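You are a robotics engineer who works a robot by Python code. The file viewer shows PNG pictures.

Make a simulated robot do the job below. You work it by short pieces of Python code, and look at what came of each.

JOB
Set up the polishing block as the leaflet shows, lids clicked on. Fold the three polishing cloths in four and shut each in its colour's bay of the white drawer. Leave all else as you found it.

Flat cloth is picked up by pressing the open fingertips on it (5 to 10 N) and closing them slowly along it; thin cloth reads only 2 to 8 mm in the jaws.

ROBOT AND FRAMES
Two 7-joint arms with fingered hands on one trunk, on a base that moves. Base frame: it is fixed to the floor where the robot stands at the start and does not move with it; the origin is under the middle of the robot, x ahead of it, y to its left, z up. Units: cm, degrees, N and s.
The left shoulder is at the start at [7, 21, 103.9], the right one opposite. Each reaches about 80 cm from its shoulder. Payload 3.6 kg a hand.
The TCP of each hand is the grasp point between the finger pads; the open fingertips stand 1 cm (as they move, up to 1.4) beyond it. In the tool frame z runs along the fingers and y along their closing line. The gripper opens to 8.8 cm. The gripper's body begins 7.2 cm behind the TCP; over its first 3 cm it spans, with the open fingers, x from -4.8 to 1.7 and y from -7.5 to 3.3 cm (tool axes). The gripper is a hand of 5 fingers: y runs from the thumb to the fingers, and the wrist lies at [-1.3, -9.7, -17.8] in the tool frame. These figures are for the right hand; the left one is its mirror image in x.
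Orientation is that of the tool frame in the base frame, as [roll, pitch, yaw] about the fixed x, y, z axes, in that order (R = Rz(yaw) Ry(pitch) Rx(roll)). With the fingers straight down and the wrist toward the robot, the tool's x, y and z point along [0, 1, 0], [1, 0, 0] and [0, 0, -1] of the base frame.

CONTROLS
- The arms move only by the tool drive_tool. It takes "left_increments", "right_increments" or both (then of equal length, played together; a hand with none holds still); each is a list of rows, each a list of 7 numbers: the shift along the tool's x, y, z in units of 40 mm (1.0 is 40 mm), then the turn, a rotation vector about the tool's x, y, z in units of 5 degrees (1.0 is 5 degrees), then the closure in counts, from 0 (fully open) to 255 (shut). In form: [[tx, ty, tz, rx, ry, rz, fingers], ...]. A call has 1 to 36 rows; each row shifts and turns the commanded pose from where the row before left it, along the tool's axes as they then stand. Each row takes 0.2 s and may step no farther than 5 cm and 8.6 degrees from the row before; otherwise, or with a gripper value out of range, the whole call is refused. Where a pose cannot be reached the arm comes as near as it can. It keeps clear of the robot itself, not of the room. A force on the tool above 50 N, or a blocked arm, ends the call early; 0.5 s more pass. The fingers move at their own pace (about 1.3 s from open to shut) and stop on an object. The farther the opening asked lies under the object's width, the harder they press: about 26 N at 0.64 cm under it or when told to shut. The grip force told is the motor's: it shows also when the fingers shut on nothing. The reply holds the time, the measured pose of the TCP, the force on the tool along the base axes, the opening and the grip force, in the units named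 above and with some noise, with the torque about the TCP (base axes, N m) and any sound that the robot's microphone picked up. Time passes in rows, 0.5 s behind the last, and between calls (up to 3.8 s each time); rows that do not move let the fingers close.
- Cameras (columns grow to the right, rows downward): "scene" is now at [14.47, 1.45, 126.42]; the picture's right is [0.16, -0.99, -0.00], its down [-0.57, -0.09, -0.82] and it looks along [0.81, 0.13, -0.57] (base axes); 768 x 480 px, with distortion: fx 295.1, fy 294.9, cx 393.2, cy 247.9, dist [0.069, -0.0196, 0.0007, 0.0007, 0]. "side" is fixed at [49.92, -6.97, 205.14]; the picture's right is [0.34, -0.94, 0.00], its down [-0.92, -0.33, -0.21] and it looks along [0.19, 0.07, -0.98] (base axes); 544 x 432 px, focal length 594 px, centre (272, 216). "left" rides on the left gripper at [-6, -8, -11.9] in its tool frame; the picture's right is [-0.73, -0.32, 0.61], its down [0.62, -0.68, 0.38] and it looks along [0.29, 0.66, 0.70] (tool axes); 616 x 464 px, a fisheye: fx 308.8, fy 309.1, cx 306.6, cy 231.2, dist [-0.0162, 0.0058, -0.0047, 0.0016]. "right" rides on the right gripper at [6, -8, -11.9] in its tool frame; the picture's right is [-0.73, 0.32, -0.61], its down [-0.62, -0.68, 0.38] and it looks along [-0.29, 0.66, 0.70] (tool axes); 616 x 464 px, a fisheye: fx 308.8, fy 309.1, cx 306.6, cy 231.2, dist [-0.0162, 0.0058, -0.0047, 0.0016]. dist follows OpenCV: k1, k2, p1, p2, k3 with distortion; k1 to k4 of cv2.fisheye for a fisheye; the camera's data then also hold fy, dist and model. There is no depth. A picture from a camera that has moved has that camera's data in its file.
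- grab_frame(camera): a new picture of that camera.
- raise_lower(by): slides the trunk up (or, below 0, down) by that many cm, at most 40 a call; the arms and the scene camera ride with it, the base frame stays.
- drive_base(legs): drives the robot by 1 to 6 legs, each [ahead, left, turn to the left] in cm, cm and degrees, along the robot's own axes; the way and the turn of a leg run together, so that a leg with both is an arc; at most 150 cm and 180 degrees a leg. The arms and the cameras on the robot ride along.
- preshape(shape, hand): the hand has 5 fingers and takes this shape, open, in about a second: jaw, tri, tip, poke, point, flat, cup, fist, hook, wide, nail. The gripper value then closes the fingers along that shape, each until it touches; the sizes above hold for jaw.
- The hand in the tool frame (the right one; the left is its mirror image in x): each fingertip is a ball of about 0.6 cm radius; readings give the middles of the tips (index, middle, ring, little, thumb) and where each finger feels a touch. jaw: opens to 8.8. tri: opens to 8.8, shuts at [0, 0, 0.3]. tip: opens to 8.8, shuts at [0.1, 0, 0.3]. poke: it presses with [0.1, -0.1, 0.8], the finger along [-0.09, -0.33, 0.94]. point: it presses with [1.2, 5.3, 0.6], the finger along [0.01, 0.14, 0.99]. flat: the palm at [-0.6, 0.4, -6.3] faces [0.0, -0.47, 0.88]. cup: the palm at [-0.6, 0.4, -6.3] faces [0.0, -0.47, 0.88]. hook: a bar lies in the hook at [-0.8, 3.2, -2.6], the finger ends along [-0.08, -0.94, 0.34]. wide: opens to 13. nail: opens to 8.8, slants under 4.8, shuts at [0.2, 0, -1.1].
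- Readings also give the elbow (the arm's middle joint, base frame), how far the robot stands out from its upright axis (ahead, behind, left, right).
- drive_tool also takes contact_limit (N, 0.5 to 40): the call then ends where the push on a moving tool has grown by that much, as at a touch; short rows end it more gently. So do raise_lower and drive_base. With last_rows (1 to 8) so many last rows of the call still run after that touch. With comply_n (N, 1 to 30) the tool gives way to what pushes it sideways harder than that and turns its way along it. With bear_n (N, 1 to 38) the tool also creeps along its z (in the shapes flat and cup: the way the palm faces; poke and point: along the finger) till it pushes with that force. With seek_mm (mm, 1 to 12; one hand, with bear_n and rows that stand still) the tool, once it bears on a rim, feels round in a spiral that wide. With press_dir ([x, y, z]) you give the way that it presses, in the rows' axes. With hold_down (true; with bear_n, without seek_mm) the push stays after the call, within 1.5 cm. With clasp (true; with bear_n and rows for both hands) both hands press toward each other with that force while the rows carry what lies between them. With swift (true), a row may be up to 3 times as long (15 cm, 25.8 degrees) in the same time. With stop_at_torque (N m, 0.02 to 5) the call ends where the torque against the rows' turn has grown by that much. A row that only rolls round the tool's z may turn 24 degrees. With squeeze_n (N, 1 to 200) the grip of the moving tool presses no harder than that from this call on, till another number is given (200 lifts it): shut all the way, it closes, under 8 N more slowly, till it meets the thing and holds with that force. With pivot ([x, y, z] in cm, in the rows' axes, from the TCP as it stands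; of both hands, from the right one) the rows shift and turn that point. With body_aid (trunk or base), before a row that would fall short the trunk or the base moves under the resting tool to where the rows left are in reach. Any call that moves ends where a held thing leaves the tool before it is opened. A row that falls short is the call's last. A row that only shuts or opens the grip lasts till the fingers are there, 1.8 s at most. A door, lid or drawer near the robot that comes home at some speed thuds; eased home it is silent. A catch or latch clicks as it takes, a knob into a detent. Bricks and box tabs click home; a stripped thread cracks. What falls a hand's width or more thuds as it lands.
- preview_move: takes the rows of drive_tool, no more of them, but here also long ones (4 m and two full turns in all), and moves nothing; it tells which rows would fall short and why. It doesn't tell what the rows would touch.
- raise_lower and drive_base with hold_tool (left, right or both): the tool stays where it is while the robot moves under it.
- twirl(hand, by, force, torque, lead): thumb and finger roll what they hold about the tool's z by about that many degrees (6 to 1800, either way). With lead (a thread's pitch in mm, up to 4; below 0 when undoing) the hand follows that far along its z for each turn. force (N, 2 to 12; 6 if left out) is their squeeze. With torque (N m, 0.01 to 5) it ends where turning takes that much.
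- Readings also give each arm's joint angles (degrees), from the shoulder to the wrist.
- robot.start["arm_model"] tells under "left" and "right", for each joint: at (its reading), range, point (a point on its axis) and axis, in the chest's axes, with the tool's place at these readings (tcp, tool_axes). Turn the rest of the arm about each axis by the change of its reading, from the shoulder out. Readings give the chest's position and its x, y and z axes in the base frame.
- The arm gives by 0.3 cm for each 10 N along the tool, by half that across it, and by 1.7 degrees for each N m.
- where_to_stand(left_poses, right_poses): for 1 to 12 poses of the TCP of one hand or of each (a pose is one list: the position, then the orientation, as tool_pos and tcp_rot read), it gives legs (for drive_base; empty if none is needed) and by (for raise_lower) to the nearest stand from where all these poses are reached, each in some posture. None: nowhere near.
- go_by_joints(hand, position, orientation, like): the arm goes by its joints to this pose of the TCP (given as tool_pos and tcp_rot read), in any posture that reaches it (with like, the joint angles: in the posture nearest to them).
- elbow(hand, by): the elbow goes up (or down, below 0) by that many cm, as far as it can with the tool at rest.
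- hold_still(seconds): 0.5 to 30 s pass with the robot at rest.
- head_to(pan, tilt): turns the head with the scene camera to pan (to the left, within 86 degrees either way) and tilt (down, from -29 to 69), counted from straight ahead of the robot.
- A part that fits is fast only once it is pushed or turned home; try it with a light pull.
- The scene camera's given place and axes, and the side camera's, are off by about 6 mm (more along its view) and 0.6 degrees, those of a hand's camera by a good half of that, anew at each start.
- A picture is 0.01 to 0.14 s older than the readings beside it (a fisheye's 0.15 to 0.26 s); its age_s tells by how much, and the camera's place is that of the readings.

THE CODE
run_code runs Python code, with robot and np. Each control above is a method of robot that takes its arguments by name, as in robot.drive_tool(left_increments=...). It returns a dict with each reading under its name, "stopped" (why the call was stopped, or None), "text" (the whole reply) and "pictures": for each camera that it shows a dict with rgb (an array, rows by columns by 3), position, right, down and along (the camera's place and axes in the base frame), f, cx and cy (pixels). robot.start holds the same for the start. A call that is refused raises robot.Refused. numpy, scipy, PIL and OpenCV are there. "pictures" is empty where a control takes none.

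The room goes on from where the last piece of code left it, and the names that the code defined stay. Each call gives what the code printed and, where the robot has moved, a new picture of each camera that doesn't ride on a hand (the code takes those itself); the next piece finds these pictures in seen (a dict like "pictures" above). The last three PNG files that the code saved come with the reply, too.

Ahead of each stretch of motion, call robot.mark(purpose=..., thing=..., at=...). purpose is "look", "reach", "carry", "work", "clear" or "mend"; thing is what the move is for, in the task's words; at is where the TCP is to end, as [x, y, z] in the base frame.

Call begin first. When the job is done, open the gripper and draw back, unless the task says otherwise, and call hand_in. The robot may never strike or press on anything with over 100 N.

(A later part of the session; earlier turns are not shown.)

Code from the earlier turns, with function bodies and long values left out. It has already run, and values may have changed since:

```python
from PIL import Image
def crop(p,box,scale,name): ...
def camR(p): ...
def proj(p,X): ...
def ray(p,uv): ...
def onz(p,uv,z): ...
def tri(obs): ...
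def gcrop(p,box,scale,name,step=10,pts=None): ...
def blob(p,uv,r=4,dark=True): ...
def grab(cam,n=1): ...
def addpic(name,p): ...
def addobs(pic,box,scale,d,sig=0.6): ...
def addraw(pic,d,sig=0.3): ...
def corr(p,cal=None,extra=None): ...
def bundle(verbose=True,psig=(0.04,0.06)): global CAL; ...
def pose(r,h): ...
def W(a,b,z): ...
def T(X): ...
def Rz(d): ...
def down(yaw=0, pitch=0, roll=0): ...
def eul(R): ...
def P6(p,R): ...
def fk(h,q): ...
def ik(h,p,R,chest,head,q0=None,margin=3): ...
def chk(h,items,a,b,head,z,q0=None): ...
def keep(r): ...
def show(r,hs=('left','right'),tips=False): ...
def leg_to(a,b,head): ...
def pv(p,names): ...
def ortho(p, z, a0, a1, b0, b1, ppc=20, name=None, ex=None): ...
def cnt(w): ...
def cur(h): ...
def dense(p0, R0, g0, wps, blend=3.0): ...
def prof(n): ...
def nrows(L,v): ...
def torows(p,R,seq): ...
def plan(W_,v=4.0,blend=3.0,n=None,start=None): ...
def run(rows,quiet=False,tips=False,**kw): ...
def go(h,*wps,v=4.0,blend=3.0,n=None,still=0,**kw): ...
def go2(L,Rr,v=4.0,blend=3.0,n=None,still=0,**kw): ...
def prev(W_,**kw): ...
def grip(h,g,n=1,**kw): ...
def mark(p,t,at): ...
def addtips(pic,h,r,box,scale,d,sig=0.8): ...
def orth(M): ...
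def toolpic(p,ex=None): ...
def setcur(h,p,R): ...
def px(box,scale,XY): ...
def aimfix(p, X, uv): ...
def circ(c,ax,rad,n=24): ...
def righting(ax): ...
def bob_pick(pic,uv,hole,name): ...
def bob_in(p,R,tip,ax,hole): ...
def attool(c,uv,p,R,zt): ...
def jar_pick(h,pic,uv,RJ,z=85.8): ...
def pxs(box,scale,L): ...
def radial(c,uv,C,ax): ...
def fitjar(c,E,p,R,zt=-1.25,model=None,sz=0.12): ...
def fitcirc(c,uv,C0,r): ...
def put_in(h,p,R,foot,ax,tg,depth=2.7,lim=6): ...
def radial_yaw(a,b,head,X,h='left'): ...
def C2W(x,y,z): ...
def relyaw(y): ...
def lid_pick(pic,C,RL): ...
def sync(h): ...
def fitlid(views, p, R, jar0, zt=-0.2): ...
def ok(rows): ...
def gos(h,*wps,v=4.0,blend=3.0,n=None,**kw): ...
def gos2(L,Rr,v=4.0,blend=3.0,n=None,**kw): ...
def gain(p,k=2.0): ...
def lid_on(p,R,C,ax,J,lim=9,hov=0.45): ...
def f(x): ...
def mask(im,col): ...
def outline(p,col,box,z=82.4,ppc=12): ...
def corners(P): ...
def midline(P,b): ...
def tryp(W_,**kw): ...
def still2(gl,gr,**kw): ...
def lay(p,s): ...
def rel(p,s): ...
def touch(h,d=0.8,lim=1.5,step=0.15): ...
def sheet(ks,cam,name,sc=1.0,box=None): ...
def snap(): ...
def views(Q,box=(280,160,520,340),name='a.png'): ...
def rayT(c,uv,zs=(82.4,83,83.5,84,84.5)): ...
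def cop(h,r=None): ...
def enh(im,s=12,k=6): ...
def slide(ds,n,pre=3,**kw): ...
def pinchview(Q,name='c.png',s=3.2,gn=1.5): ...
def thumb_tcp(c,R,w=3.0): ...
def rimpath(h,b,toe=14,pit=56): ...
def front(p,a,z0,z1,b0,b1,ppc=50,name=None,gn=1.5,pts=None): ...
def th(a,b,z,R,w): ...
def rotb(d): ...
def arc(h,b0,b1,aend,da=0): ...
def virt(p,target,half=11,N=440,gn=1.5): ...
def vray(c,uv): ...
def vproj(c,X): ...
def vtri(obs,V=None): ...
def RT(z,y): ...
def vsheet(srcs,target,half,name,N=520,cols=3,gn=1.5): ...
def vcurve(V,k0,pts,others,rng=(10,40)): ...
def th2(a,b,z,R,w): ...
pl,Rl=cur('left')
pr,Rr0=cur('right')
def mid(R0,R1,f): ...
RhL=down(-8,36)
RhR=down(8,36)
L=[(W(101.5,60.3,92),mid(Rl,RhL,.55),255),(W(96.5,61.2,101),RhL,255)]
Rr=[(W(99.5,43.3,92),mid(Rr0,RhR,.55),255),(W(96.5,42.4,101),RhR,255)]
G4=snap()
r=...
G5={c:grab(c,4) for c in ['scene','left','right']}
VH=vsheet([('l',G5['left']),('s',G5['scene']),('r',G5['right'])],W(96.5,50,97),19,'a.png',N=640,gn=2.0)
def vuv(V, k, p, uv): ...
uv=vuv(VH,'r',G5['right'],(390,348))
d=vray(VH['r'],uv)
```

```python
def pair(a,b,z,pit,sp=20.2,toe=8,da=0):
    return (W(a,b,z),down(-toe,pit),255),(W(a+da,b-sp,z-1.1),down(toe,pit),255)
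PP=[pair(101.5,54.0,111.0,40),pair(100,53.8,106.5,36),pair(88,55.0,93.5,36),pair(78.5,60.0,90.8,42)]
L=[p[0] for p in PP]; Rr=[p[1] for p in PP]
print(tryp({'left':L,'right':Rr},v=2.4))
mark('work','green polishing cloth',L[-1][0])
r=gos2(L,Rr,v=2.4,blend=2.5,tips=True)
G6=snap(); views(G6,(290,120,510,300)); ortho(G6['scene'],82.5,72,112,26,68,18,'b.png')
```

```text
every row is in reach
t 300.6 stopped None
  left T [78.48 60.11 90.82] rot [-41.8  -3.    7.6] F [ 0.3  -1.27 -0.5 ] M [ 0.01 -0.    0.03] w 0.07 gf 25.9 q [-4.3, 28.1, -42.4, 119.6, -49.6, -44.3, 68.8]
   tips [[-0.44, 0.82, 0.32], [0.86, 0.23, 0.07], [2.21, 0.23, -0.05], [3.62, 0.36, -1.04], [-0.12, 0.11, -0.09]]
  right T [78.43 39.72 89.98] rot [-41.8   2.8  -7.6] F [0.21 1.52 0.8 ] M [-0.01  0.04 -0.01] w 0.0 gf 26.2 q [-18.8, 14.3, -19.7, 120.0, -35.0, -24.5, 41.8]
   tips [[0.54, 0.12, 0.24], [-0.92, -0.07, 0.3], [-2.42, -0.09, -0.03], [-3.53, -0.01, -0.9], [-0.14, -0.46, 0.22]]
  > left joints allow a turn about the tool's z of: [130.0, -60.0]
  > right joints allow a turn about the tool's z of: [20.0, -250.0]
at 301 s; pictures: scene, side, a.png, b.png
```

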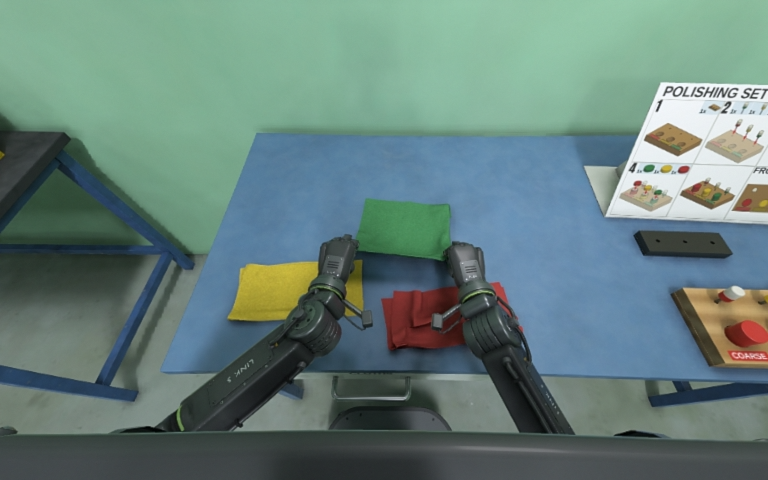

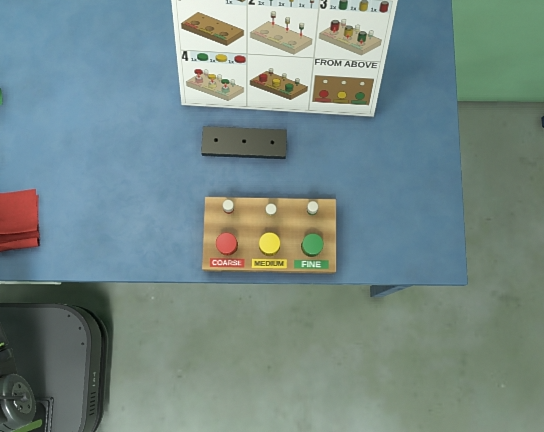

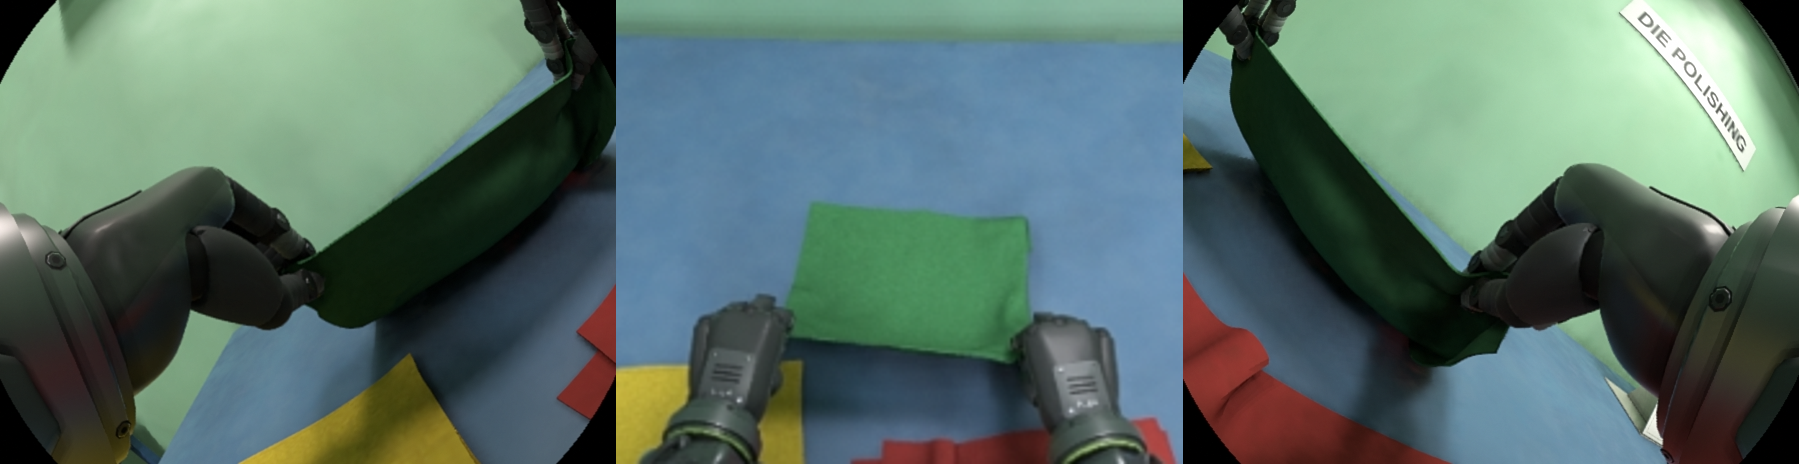

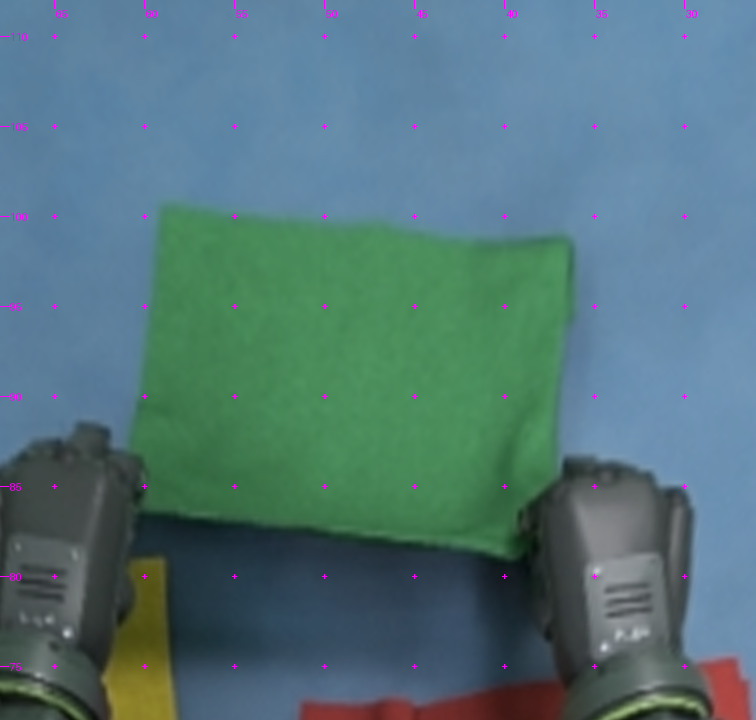

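```python
gcrop(gain(G6['right'],1.8) if False else np.clip(G6['right']['rgb']*2.2,0,255).astype(np.uint8),(150,200,400,420),4,'b.png',step=0)
p,R=cur('right'); d=p-cur('left')[0]; d/=np.linalg.norm(d)
mark('mend','green polishing cloth',p+3.4*d)
seq=[(p,R,255)]*2+[(p+d*3.4*u,R,255) for u in prof(7)]
r=run({'right':torows(p,R,seq)},squeeze_n=1.5,contact_limit=6,tips=True); show(r,['left'])
G7=snap(); views(G7,(290,120,510,300)); pinchview(G7,gn=2.0)
```

```text
t 302.7 stopped stopped in row 7 (right hand): the force on the tool changed by as much as was asked; the commanded pose now lies on the row's line, as far along as the tool got
  right T [78.33 38.23 89.87] rot [-41.8   2.8  -7.5] F [-0.01  1.49 -0.2 ] M [ 0.02 -0.04  0.  ] w 0.0 gf 1.7 q [-19.2, 16.4, -18.2, 120.4, -33.1, -23.8, 42.3]
   tips [[0.57, 0.46, 0.4], [-1.1, -0.1, 0.33], [-2.42, -0.09, -0.03], [-3.53, -0.01, -0.9], [0.26, -0.71, 0.33]]
  > right joints allow a turn about the tool's z of: [20.0, -120.0]
  > stopped in row 7 (right hand): the force on the tool changed by as much as was asked; the commanded pose now lies on the row's line, as far along as the tool got
t 302.7 stopped stopped in row 7 (right hand): the force on the tool changed by as much as was asked; the commanded pose now lies on the row's line, as far along as the tool got
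  left T [78.57 60.   90.75] rot [-42.1  -2.9   7.6] F [-0.31 -2.12 -0.7 ] M [ 0.01  0.03 -0.01] w 0.07 gf 25.8 q [-4.5, 27.7, -42.4, 119.5, -50.5, -44.2, 69.1]
  > right joints allow a turn about the tool's z of: [20.0, -120.0]
  > stopped in row 7 (right hand): the force on the tool changed by as much as was asked; the commanded pose now lies on the row's line, as far along as the tool got
at 303 s; pictures: scene, side, b.png, a.png, c.png
```

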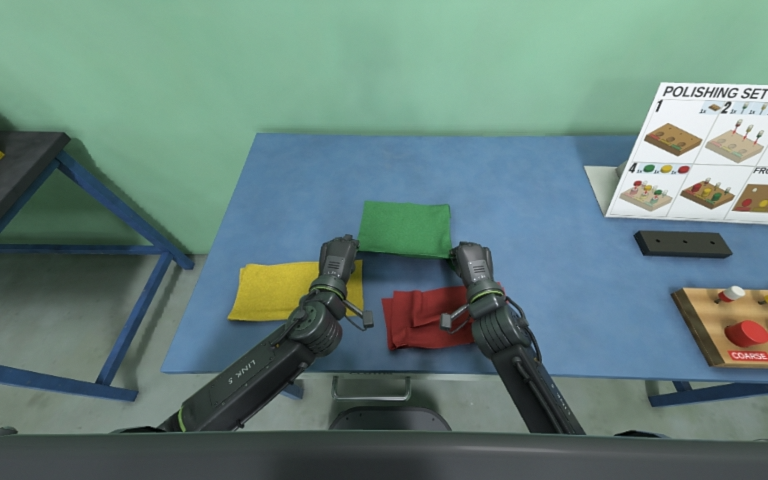

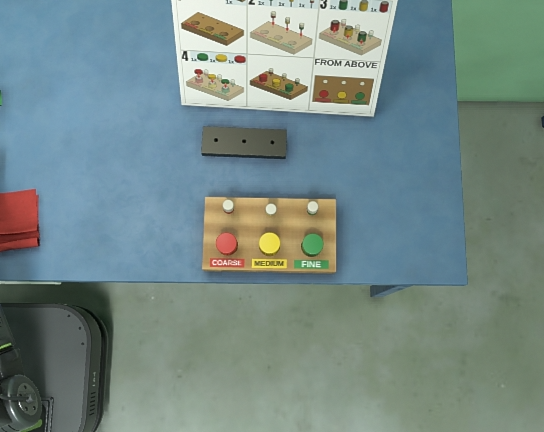

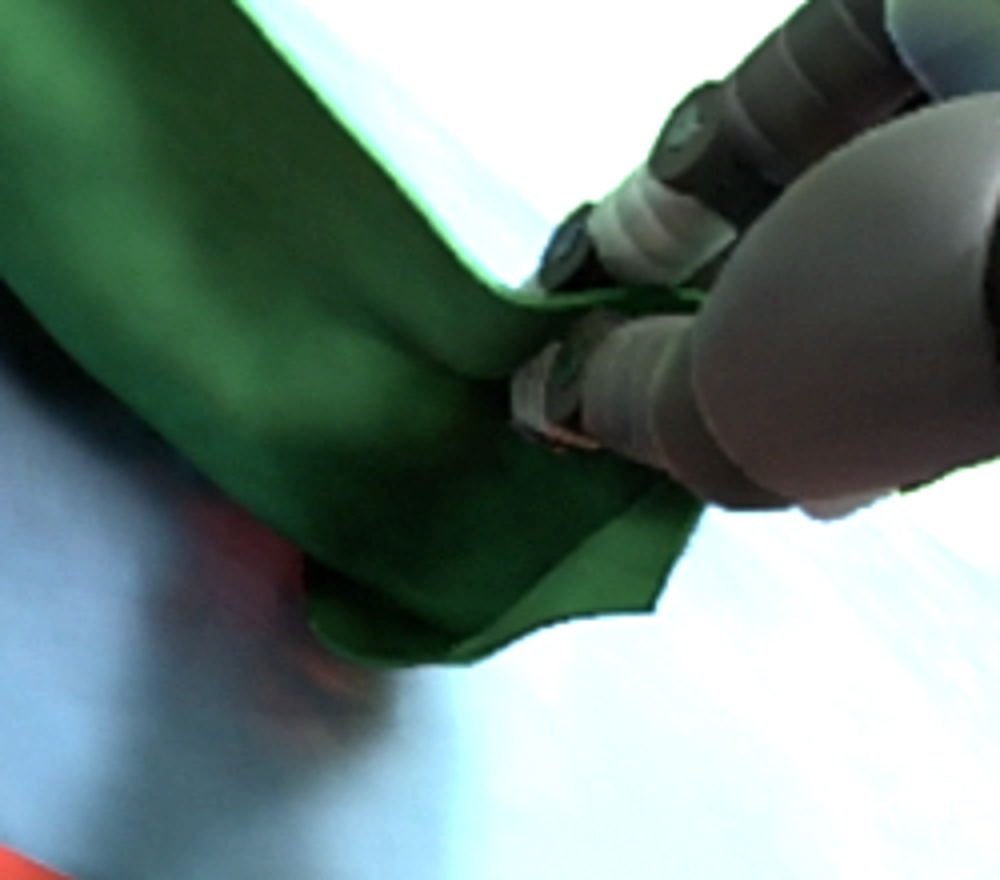

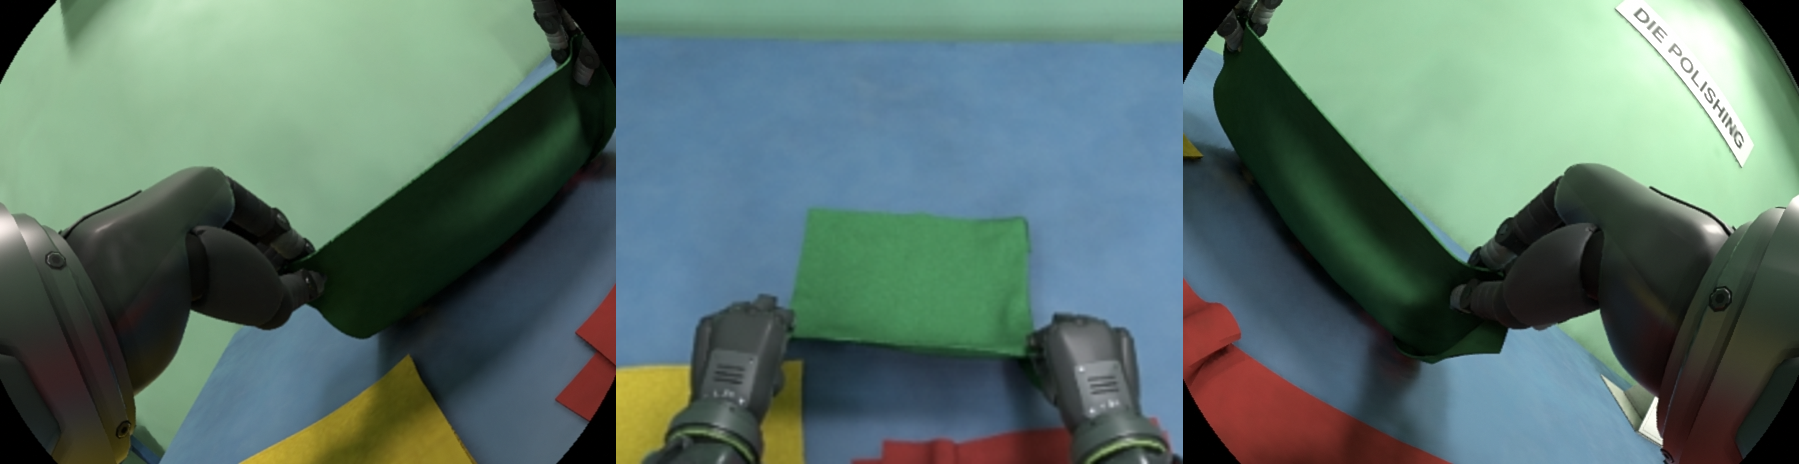

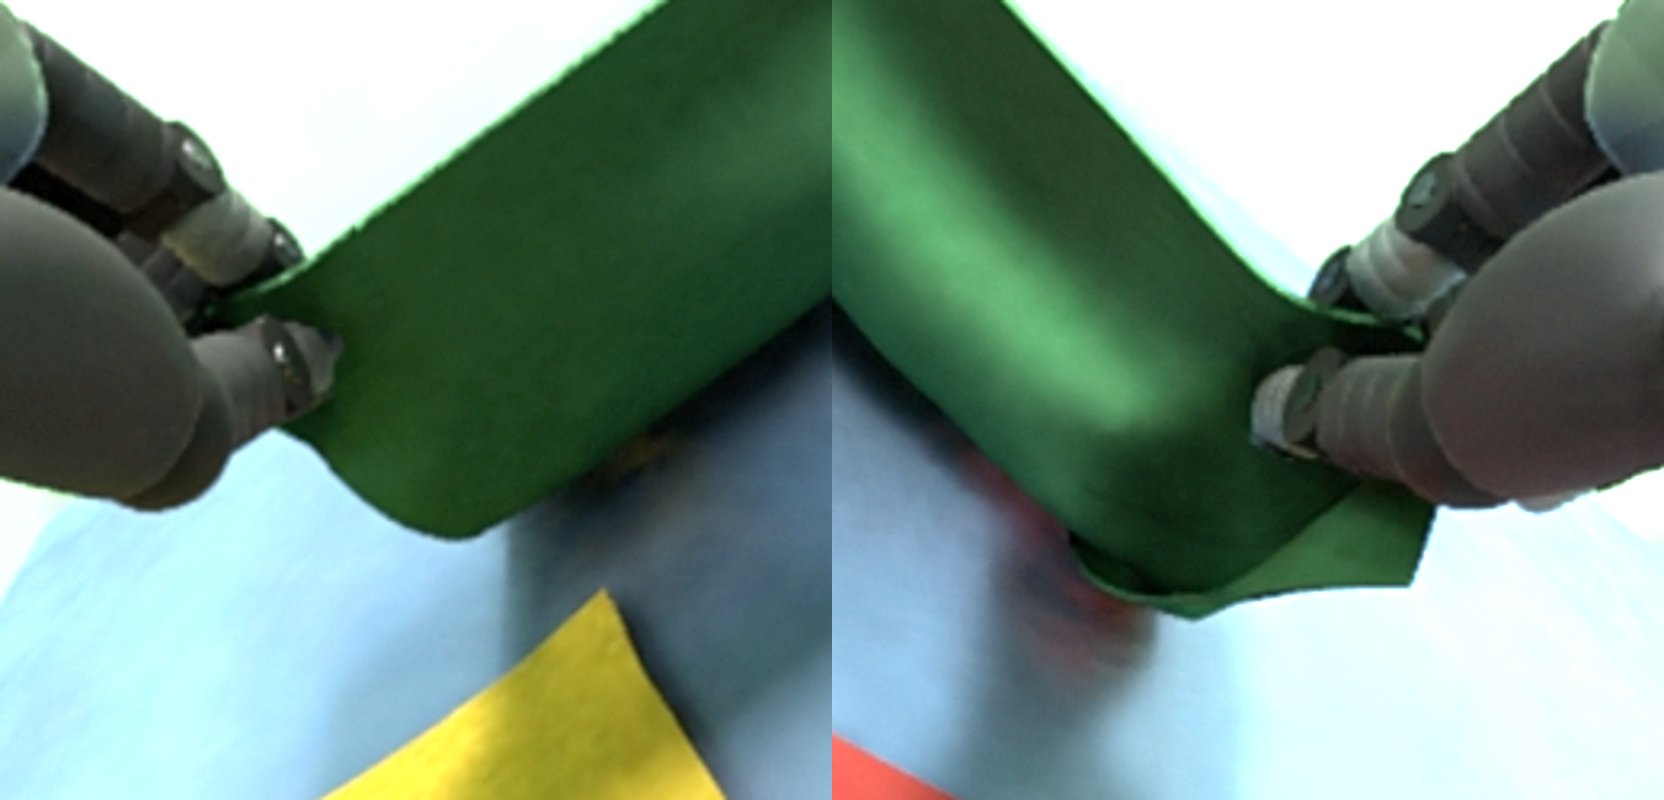

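```python
p,R=cur('right'); d=p-cur('left')[0]; d/=np.linalg.norm(d)
seq=[(p+d*2.0*(i+1)/10,R,255) for i in range(10)]
r=run({'right':torows(p,R,seq)},squeeze_n=1.0,contact_limit=7,tips=True); show(r,['left'])
G8=snap(); views(G8,(290,120,510,300)); pinchview(G8,gn=2.0)
```

```text
t 304.6 stopped stopped in row 7 (right hand): the force on the tool changed by as much as was asked; the commanded pose now lies on the row's line, as far along as the tool got
  right T [78.38 37.56 89.8 ] rot [-41.8   2.8  -7.7] F [-1.13  3.78  1.3 ] M [-0.   -0.03 -0.01] w 0.0 gf 0.8 q [-19.8, 17.3, -17.3, 120.4, -32.4, -22.9, 42.6]
   tips [[0.66, 0.3, 0.37], [-1.1, -0.1, 0.33], [-2.42, -0.09, -0.03], [-3.53, -0.01, -0.9], [0.48, -0.81, 0.43]]
  > right joints allow a turn about the tool's z of: [20.0, -120.0]
  > stopped in row 7 (right hand): the force on the tool changed by as much as was asked; the commanded pose now lies on the row's line, as far along as the tool got
t 304.6 stopped stopped in row 7 (right hand): the force on the tool changed by as much as was asked; the commanded pose now lies on the row's line, as far along as the tool got
  left T [78.42 59.69 90.75] rot [-42.   -2.9   7.6] F [ 0.43 -3.64 -1.  ] M [ 0.04  0.04 -0.01] w 0.07 gf 25.9 q [-4.4, 27.3, -42.7, 119.4, -50.6, -44.3, 68.8]
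  > right joints allow a turn about the tool's z of: [20.0, -120.0]
  > stopped in row 7 (right hand): the force on the tool changed by as much as was asked; the commanded pose now lies on the row's line, as far along as the tool got
at 305 s; pictures: scene, side, a.png, c.png
```

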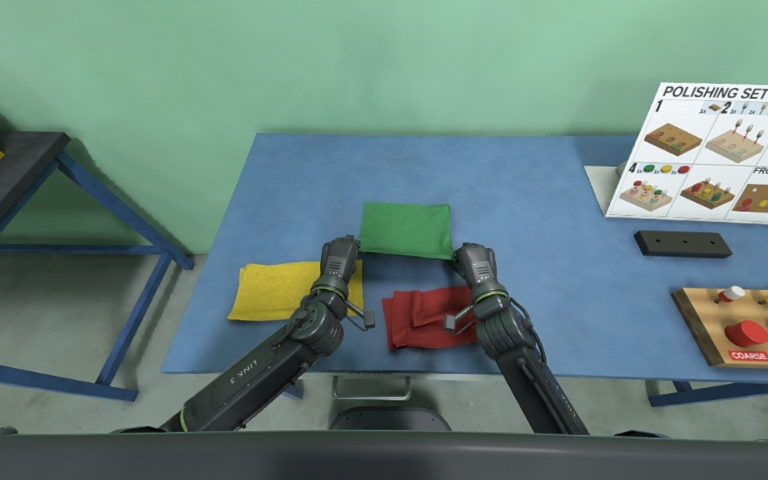

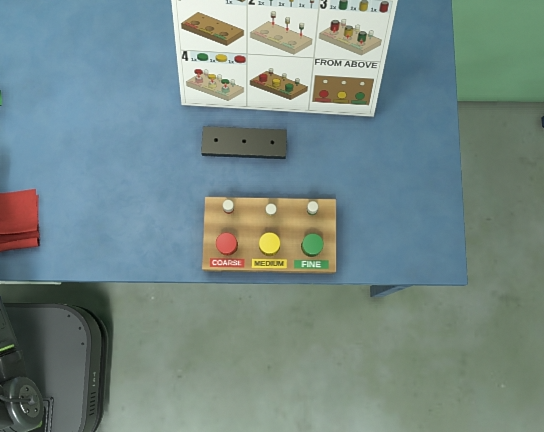

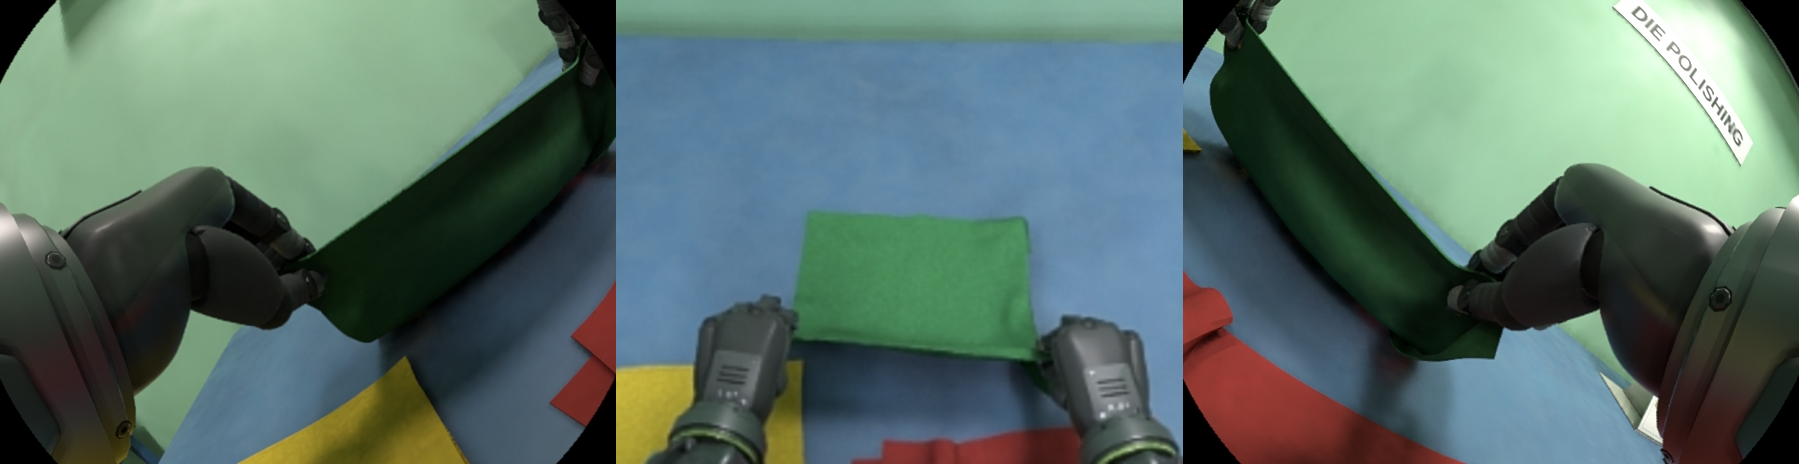

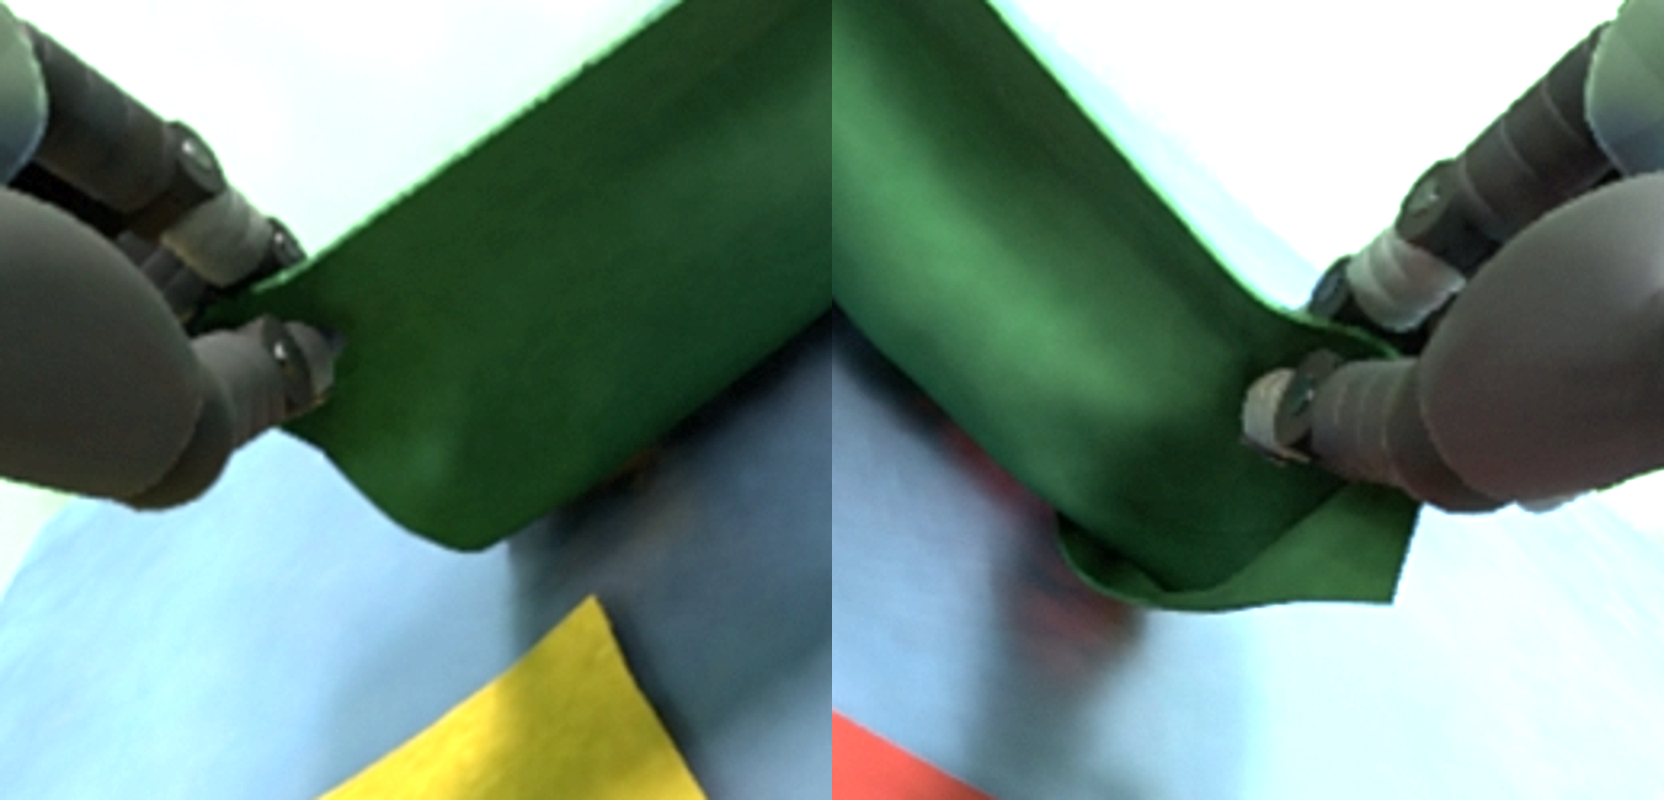

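```python
RL_=down(-8,45); RR_=down(-8,47)
L=[(W(74.8,59.8,87.0),RL_,255)]; Rr=[(W(74.7,39.0,85.9),RR_,255)]
print(tryp({'left':L,'right':Rr},v=1.8))
mark('mend','green polishing cloth',Rr[0][0])
r=gos2(L,Rr,v=1.8,squeeze_n=200,tips=True)
G9=snap(); views(G9,(290,140,510,340)); pinchview(G9,gn=2.0)
```

```text
every row is in reach
t 307.3 stopped None
  left T [75.05 59.84 87.08] rot [-44.8  -3.2   7.8] F [ 0.13  0.06 -0.5 ] M [0.05 0.02 0.02] w 0.07 gf 25.7 q [-13.0, 26.3, -41.7, 115.1, -70.0, -38.7, 83.6]
   tips [[-0.44, 0.82, 0.32], [0.86, 0.23, 0.07], [2.21, 0.23, -0.05], [3.62, 0.36, -1.04], [-0.12, 0.11, -0.09]]
  right T [74.71 38.84 85.95] rot [-46.5  -3.6   7.4] F [0.23 0.66 1.1 ] M [0.01 0.04 0.05] w 0.0 gf 25.9 q [-20.9, 16.0, -31.9, 111.6, -83.8, -42.9, 89.4]
   tips [[0.44, 0.49, 0.39], [-0.97, -0.2, 0.29], [-2.42, -0.09, -0.03], [-3.53, -0.01, -0.9], [0.35, -0.57, 0.31]]
  > left joints allow a turn about the tool's z of: [250.0, -70.0]
  > right joints allow a turn about the tool's z of: [50.0, -240.0]
at 307 s; pictures: scene, side, a.png, c.png
```

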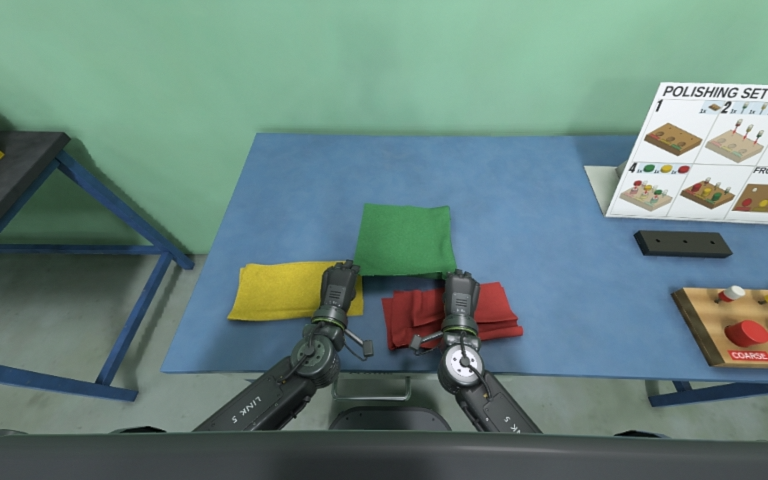

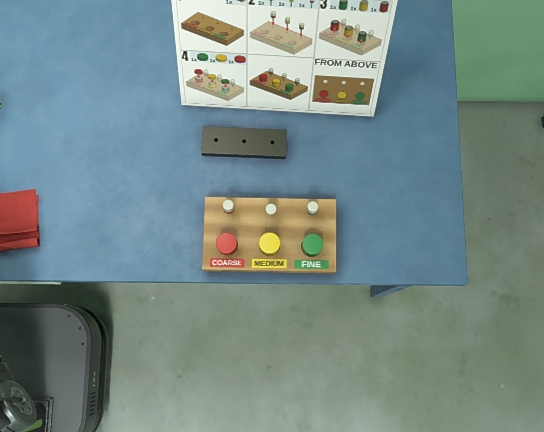

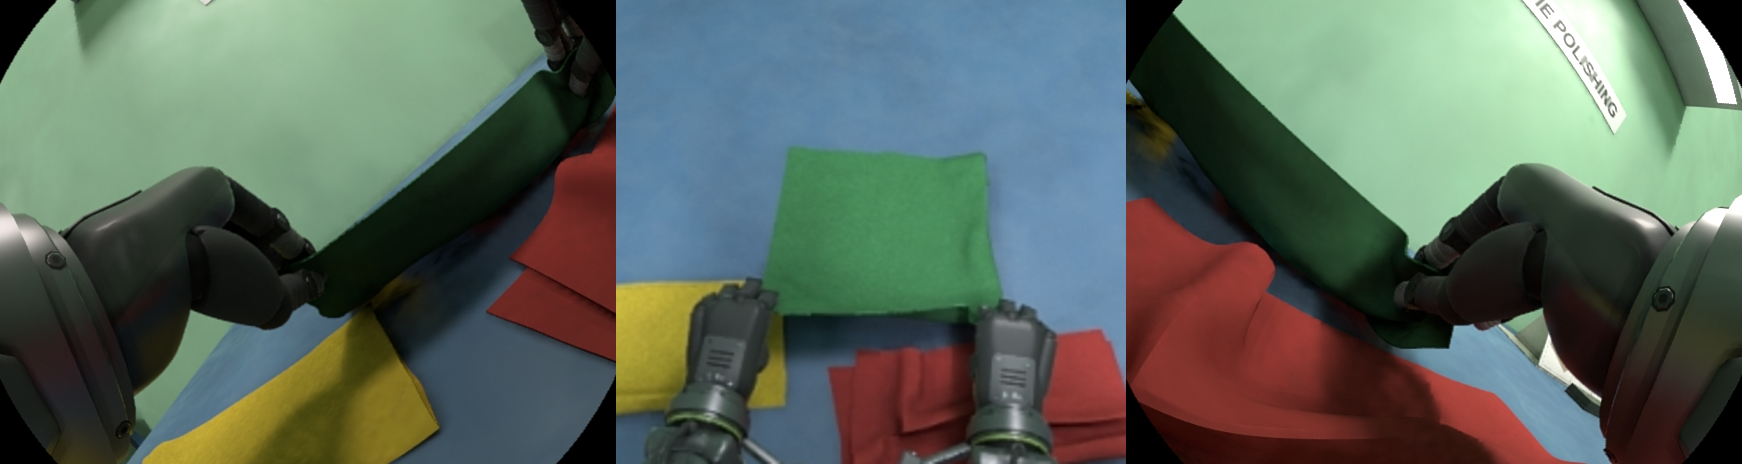

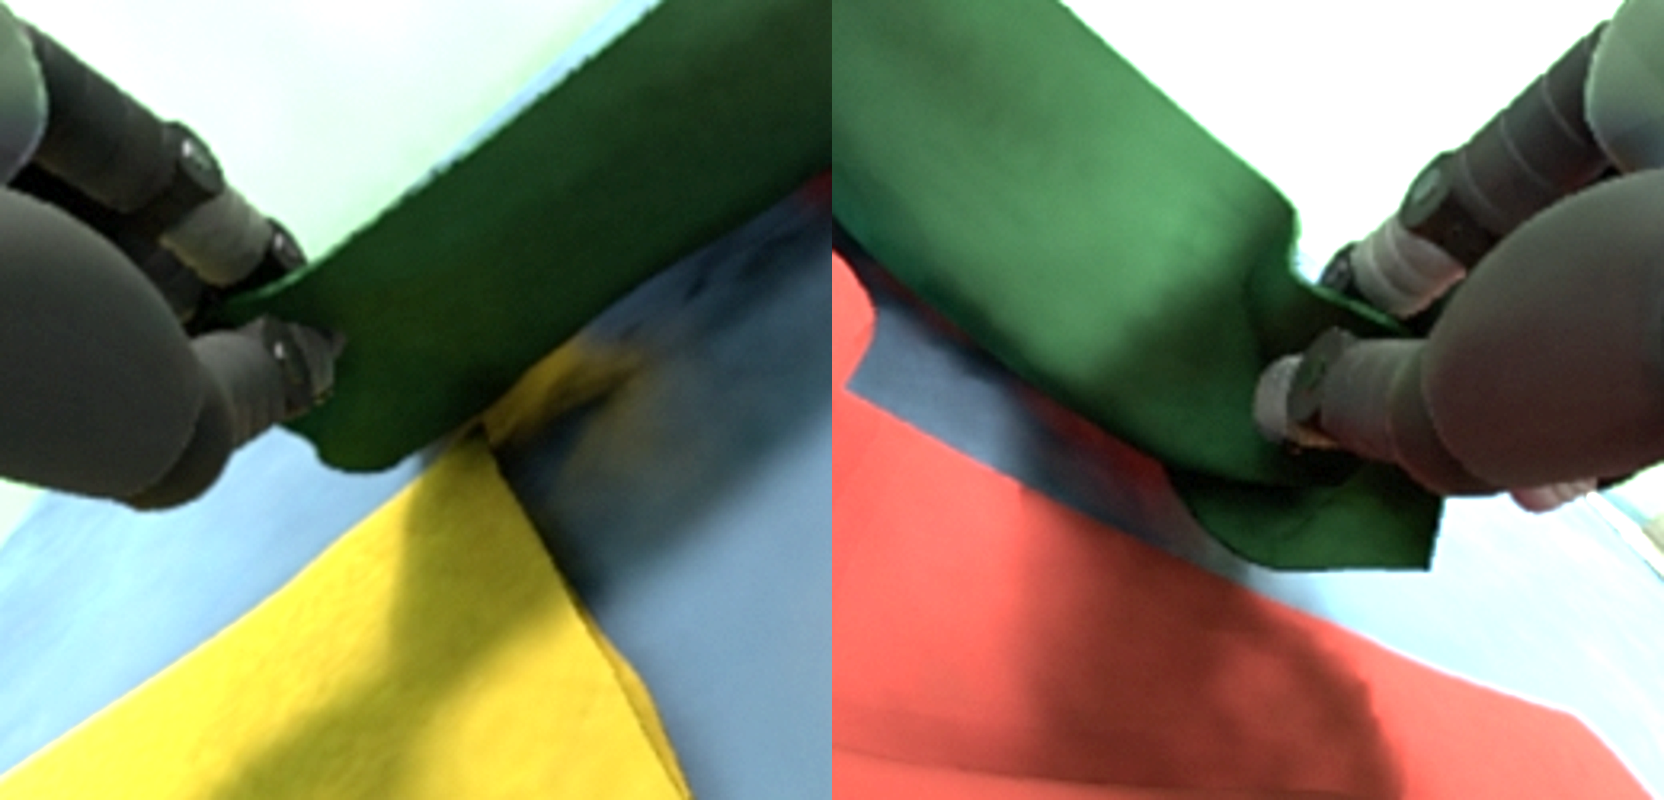

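```python
p,R=cur('right'); g=cnt(1.5)
seq=[(p+W(0.15,-0.2,0.2),R,cnt(0.8)),(p+W(0.3,-0.4,0.45),R,g),(p+W(0.4,-0.7,0.5),R,g),(p+W(0.5,-1.2,0.5),R,g),(p+W(0.6,-1.7,0.5),R,g),(p+W(0.7,-2.1,0.5),R,g)]
r=run({'right':torows(p,R,seq)},tips=True); show(r,['left'])
G10=snap(); views(G10,(290,140,510,340)); pinchview(G10,gn=2.0)
```

```text
t 309.0 stopped None
  right T [75.52 36.77 86.34] rot [-46.9  -2.9   7.5] F [-0.23 -0.66  1.  ] M [ 0.03 -0.03  0.01] w 1.54 gf 0.1 q [-20.9, 18.2, -29.5, 112.7, -81.6, -41.3, 90.3]
   tips [[0.52, 1.29, 0.3], [-0.88, 1.33, 0.25], [-2.29, 1.41, -0.01], [-3.53, 1.57, -0.99], [-0.05, -1.42, 0.21]]
  > right joints allow a turn about the tool's z of: [60.0, -240.0]
t 309.0 stopped None
  left T [75.02 59.84 87.04] rot [-44.8  -3.2   7.8] F [ 0.69 -0.45  0.5 ] M [ 0.01  0.01 -0.02] w 0.07 gf 26.1 q [-13.0, 26.3, -41.7, 115.0, -70.1, -38.7, 83.7]
  > right joints allow a turn about the tool's z of: [60.0, -240.0]
at 312 s; pictures: scene, side, a.png, c.png
```

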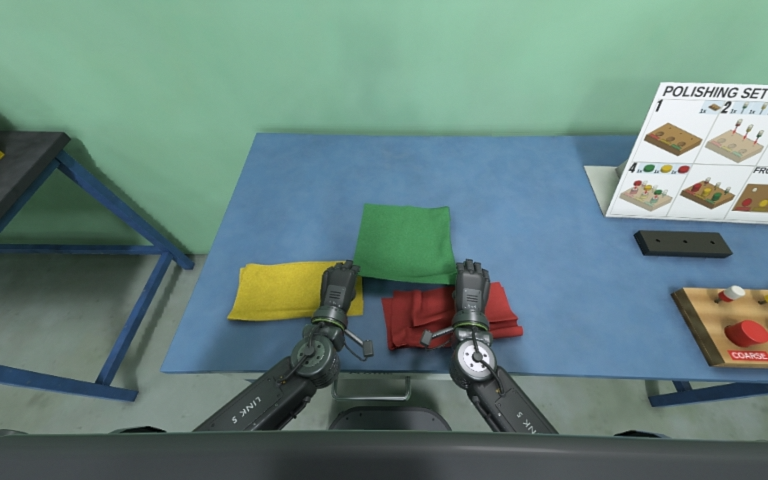

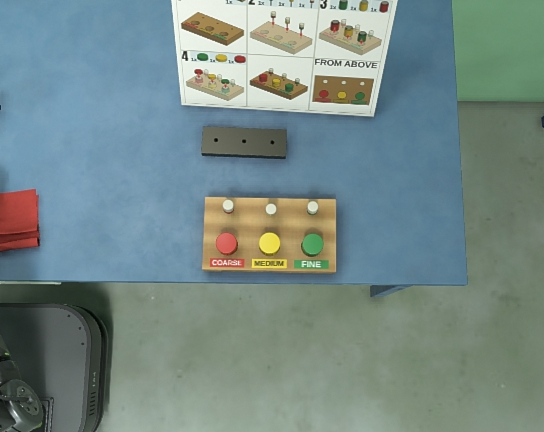

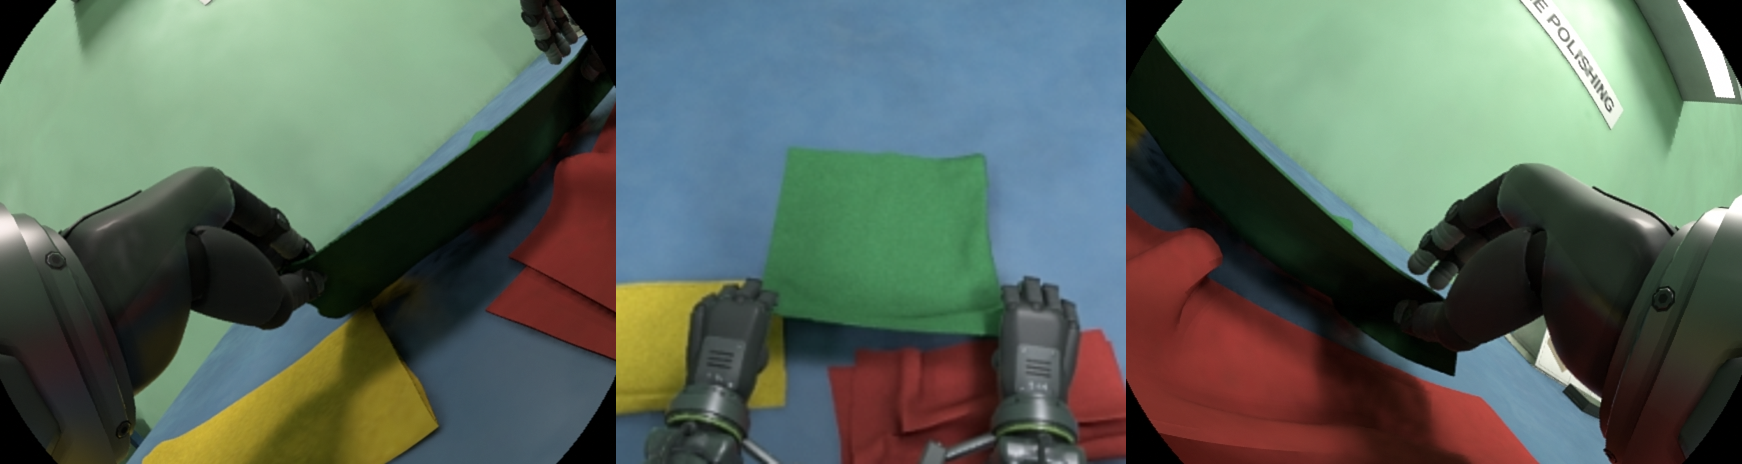

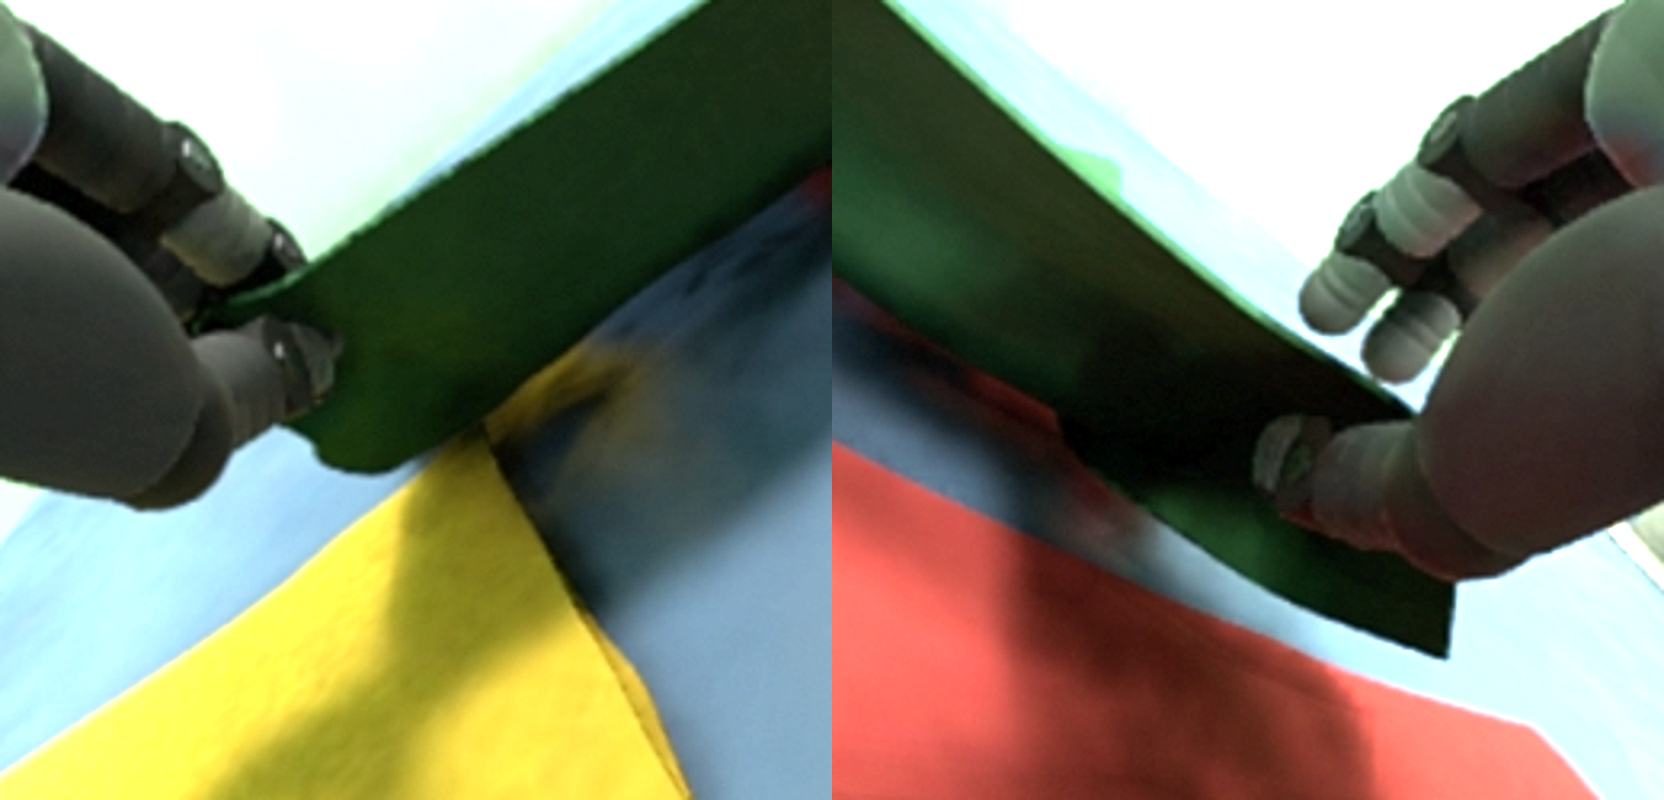

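```python
p,R=cur('right')
r=go('right',(p+W(0.35,-1.15,0.1),R,None),n=3)
G11=snap(); views(G11,(290,140,510,340)); pinchview(G11,gn=2.6)
```

```text
t 317.7 stopped None
  right T [75.66 35.72 86.4 ] rot [-46.9  -2.9   7.5] F [ 0.59 -1.37 -0.1 ] M [ 0.01  0.01 -0.02] w 1.54 gf 0.1 q [-21.1, 19.6, -28.1, 113.1, -80.3, -40.5, 90.7]
  > right joints allow a turn about the tool's z of: [60.0, -240.0]
at 321 s; pictures: scene, side, a.png, c.png
```

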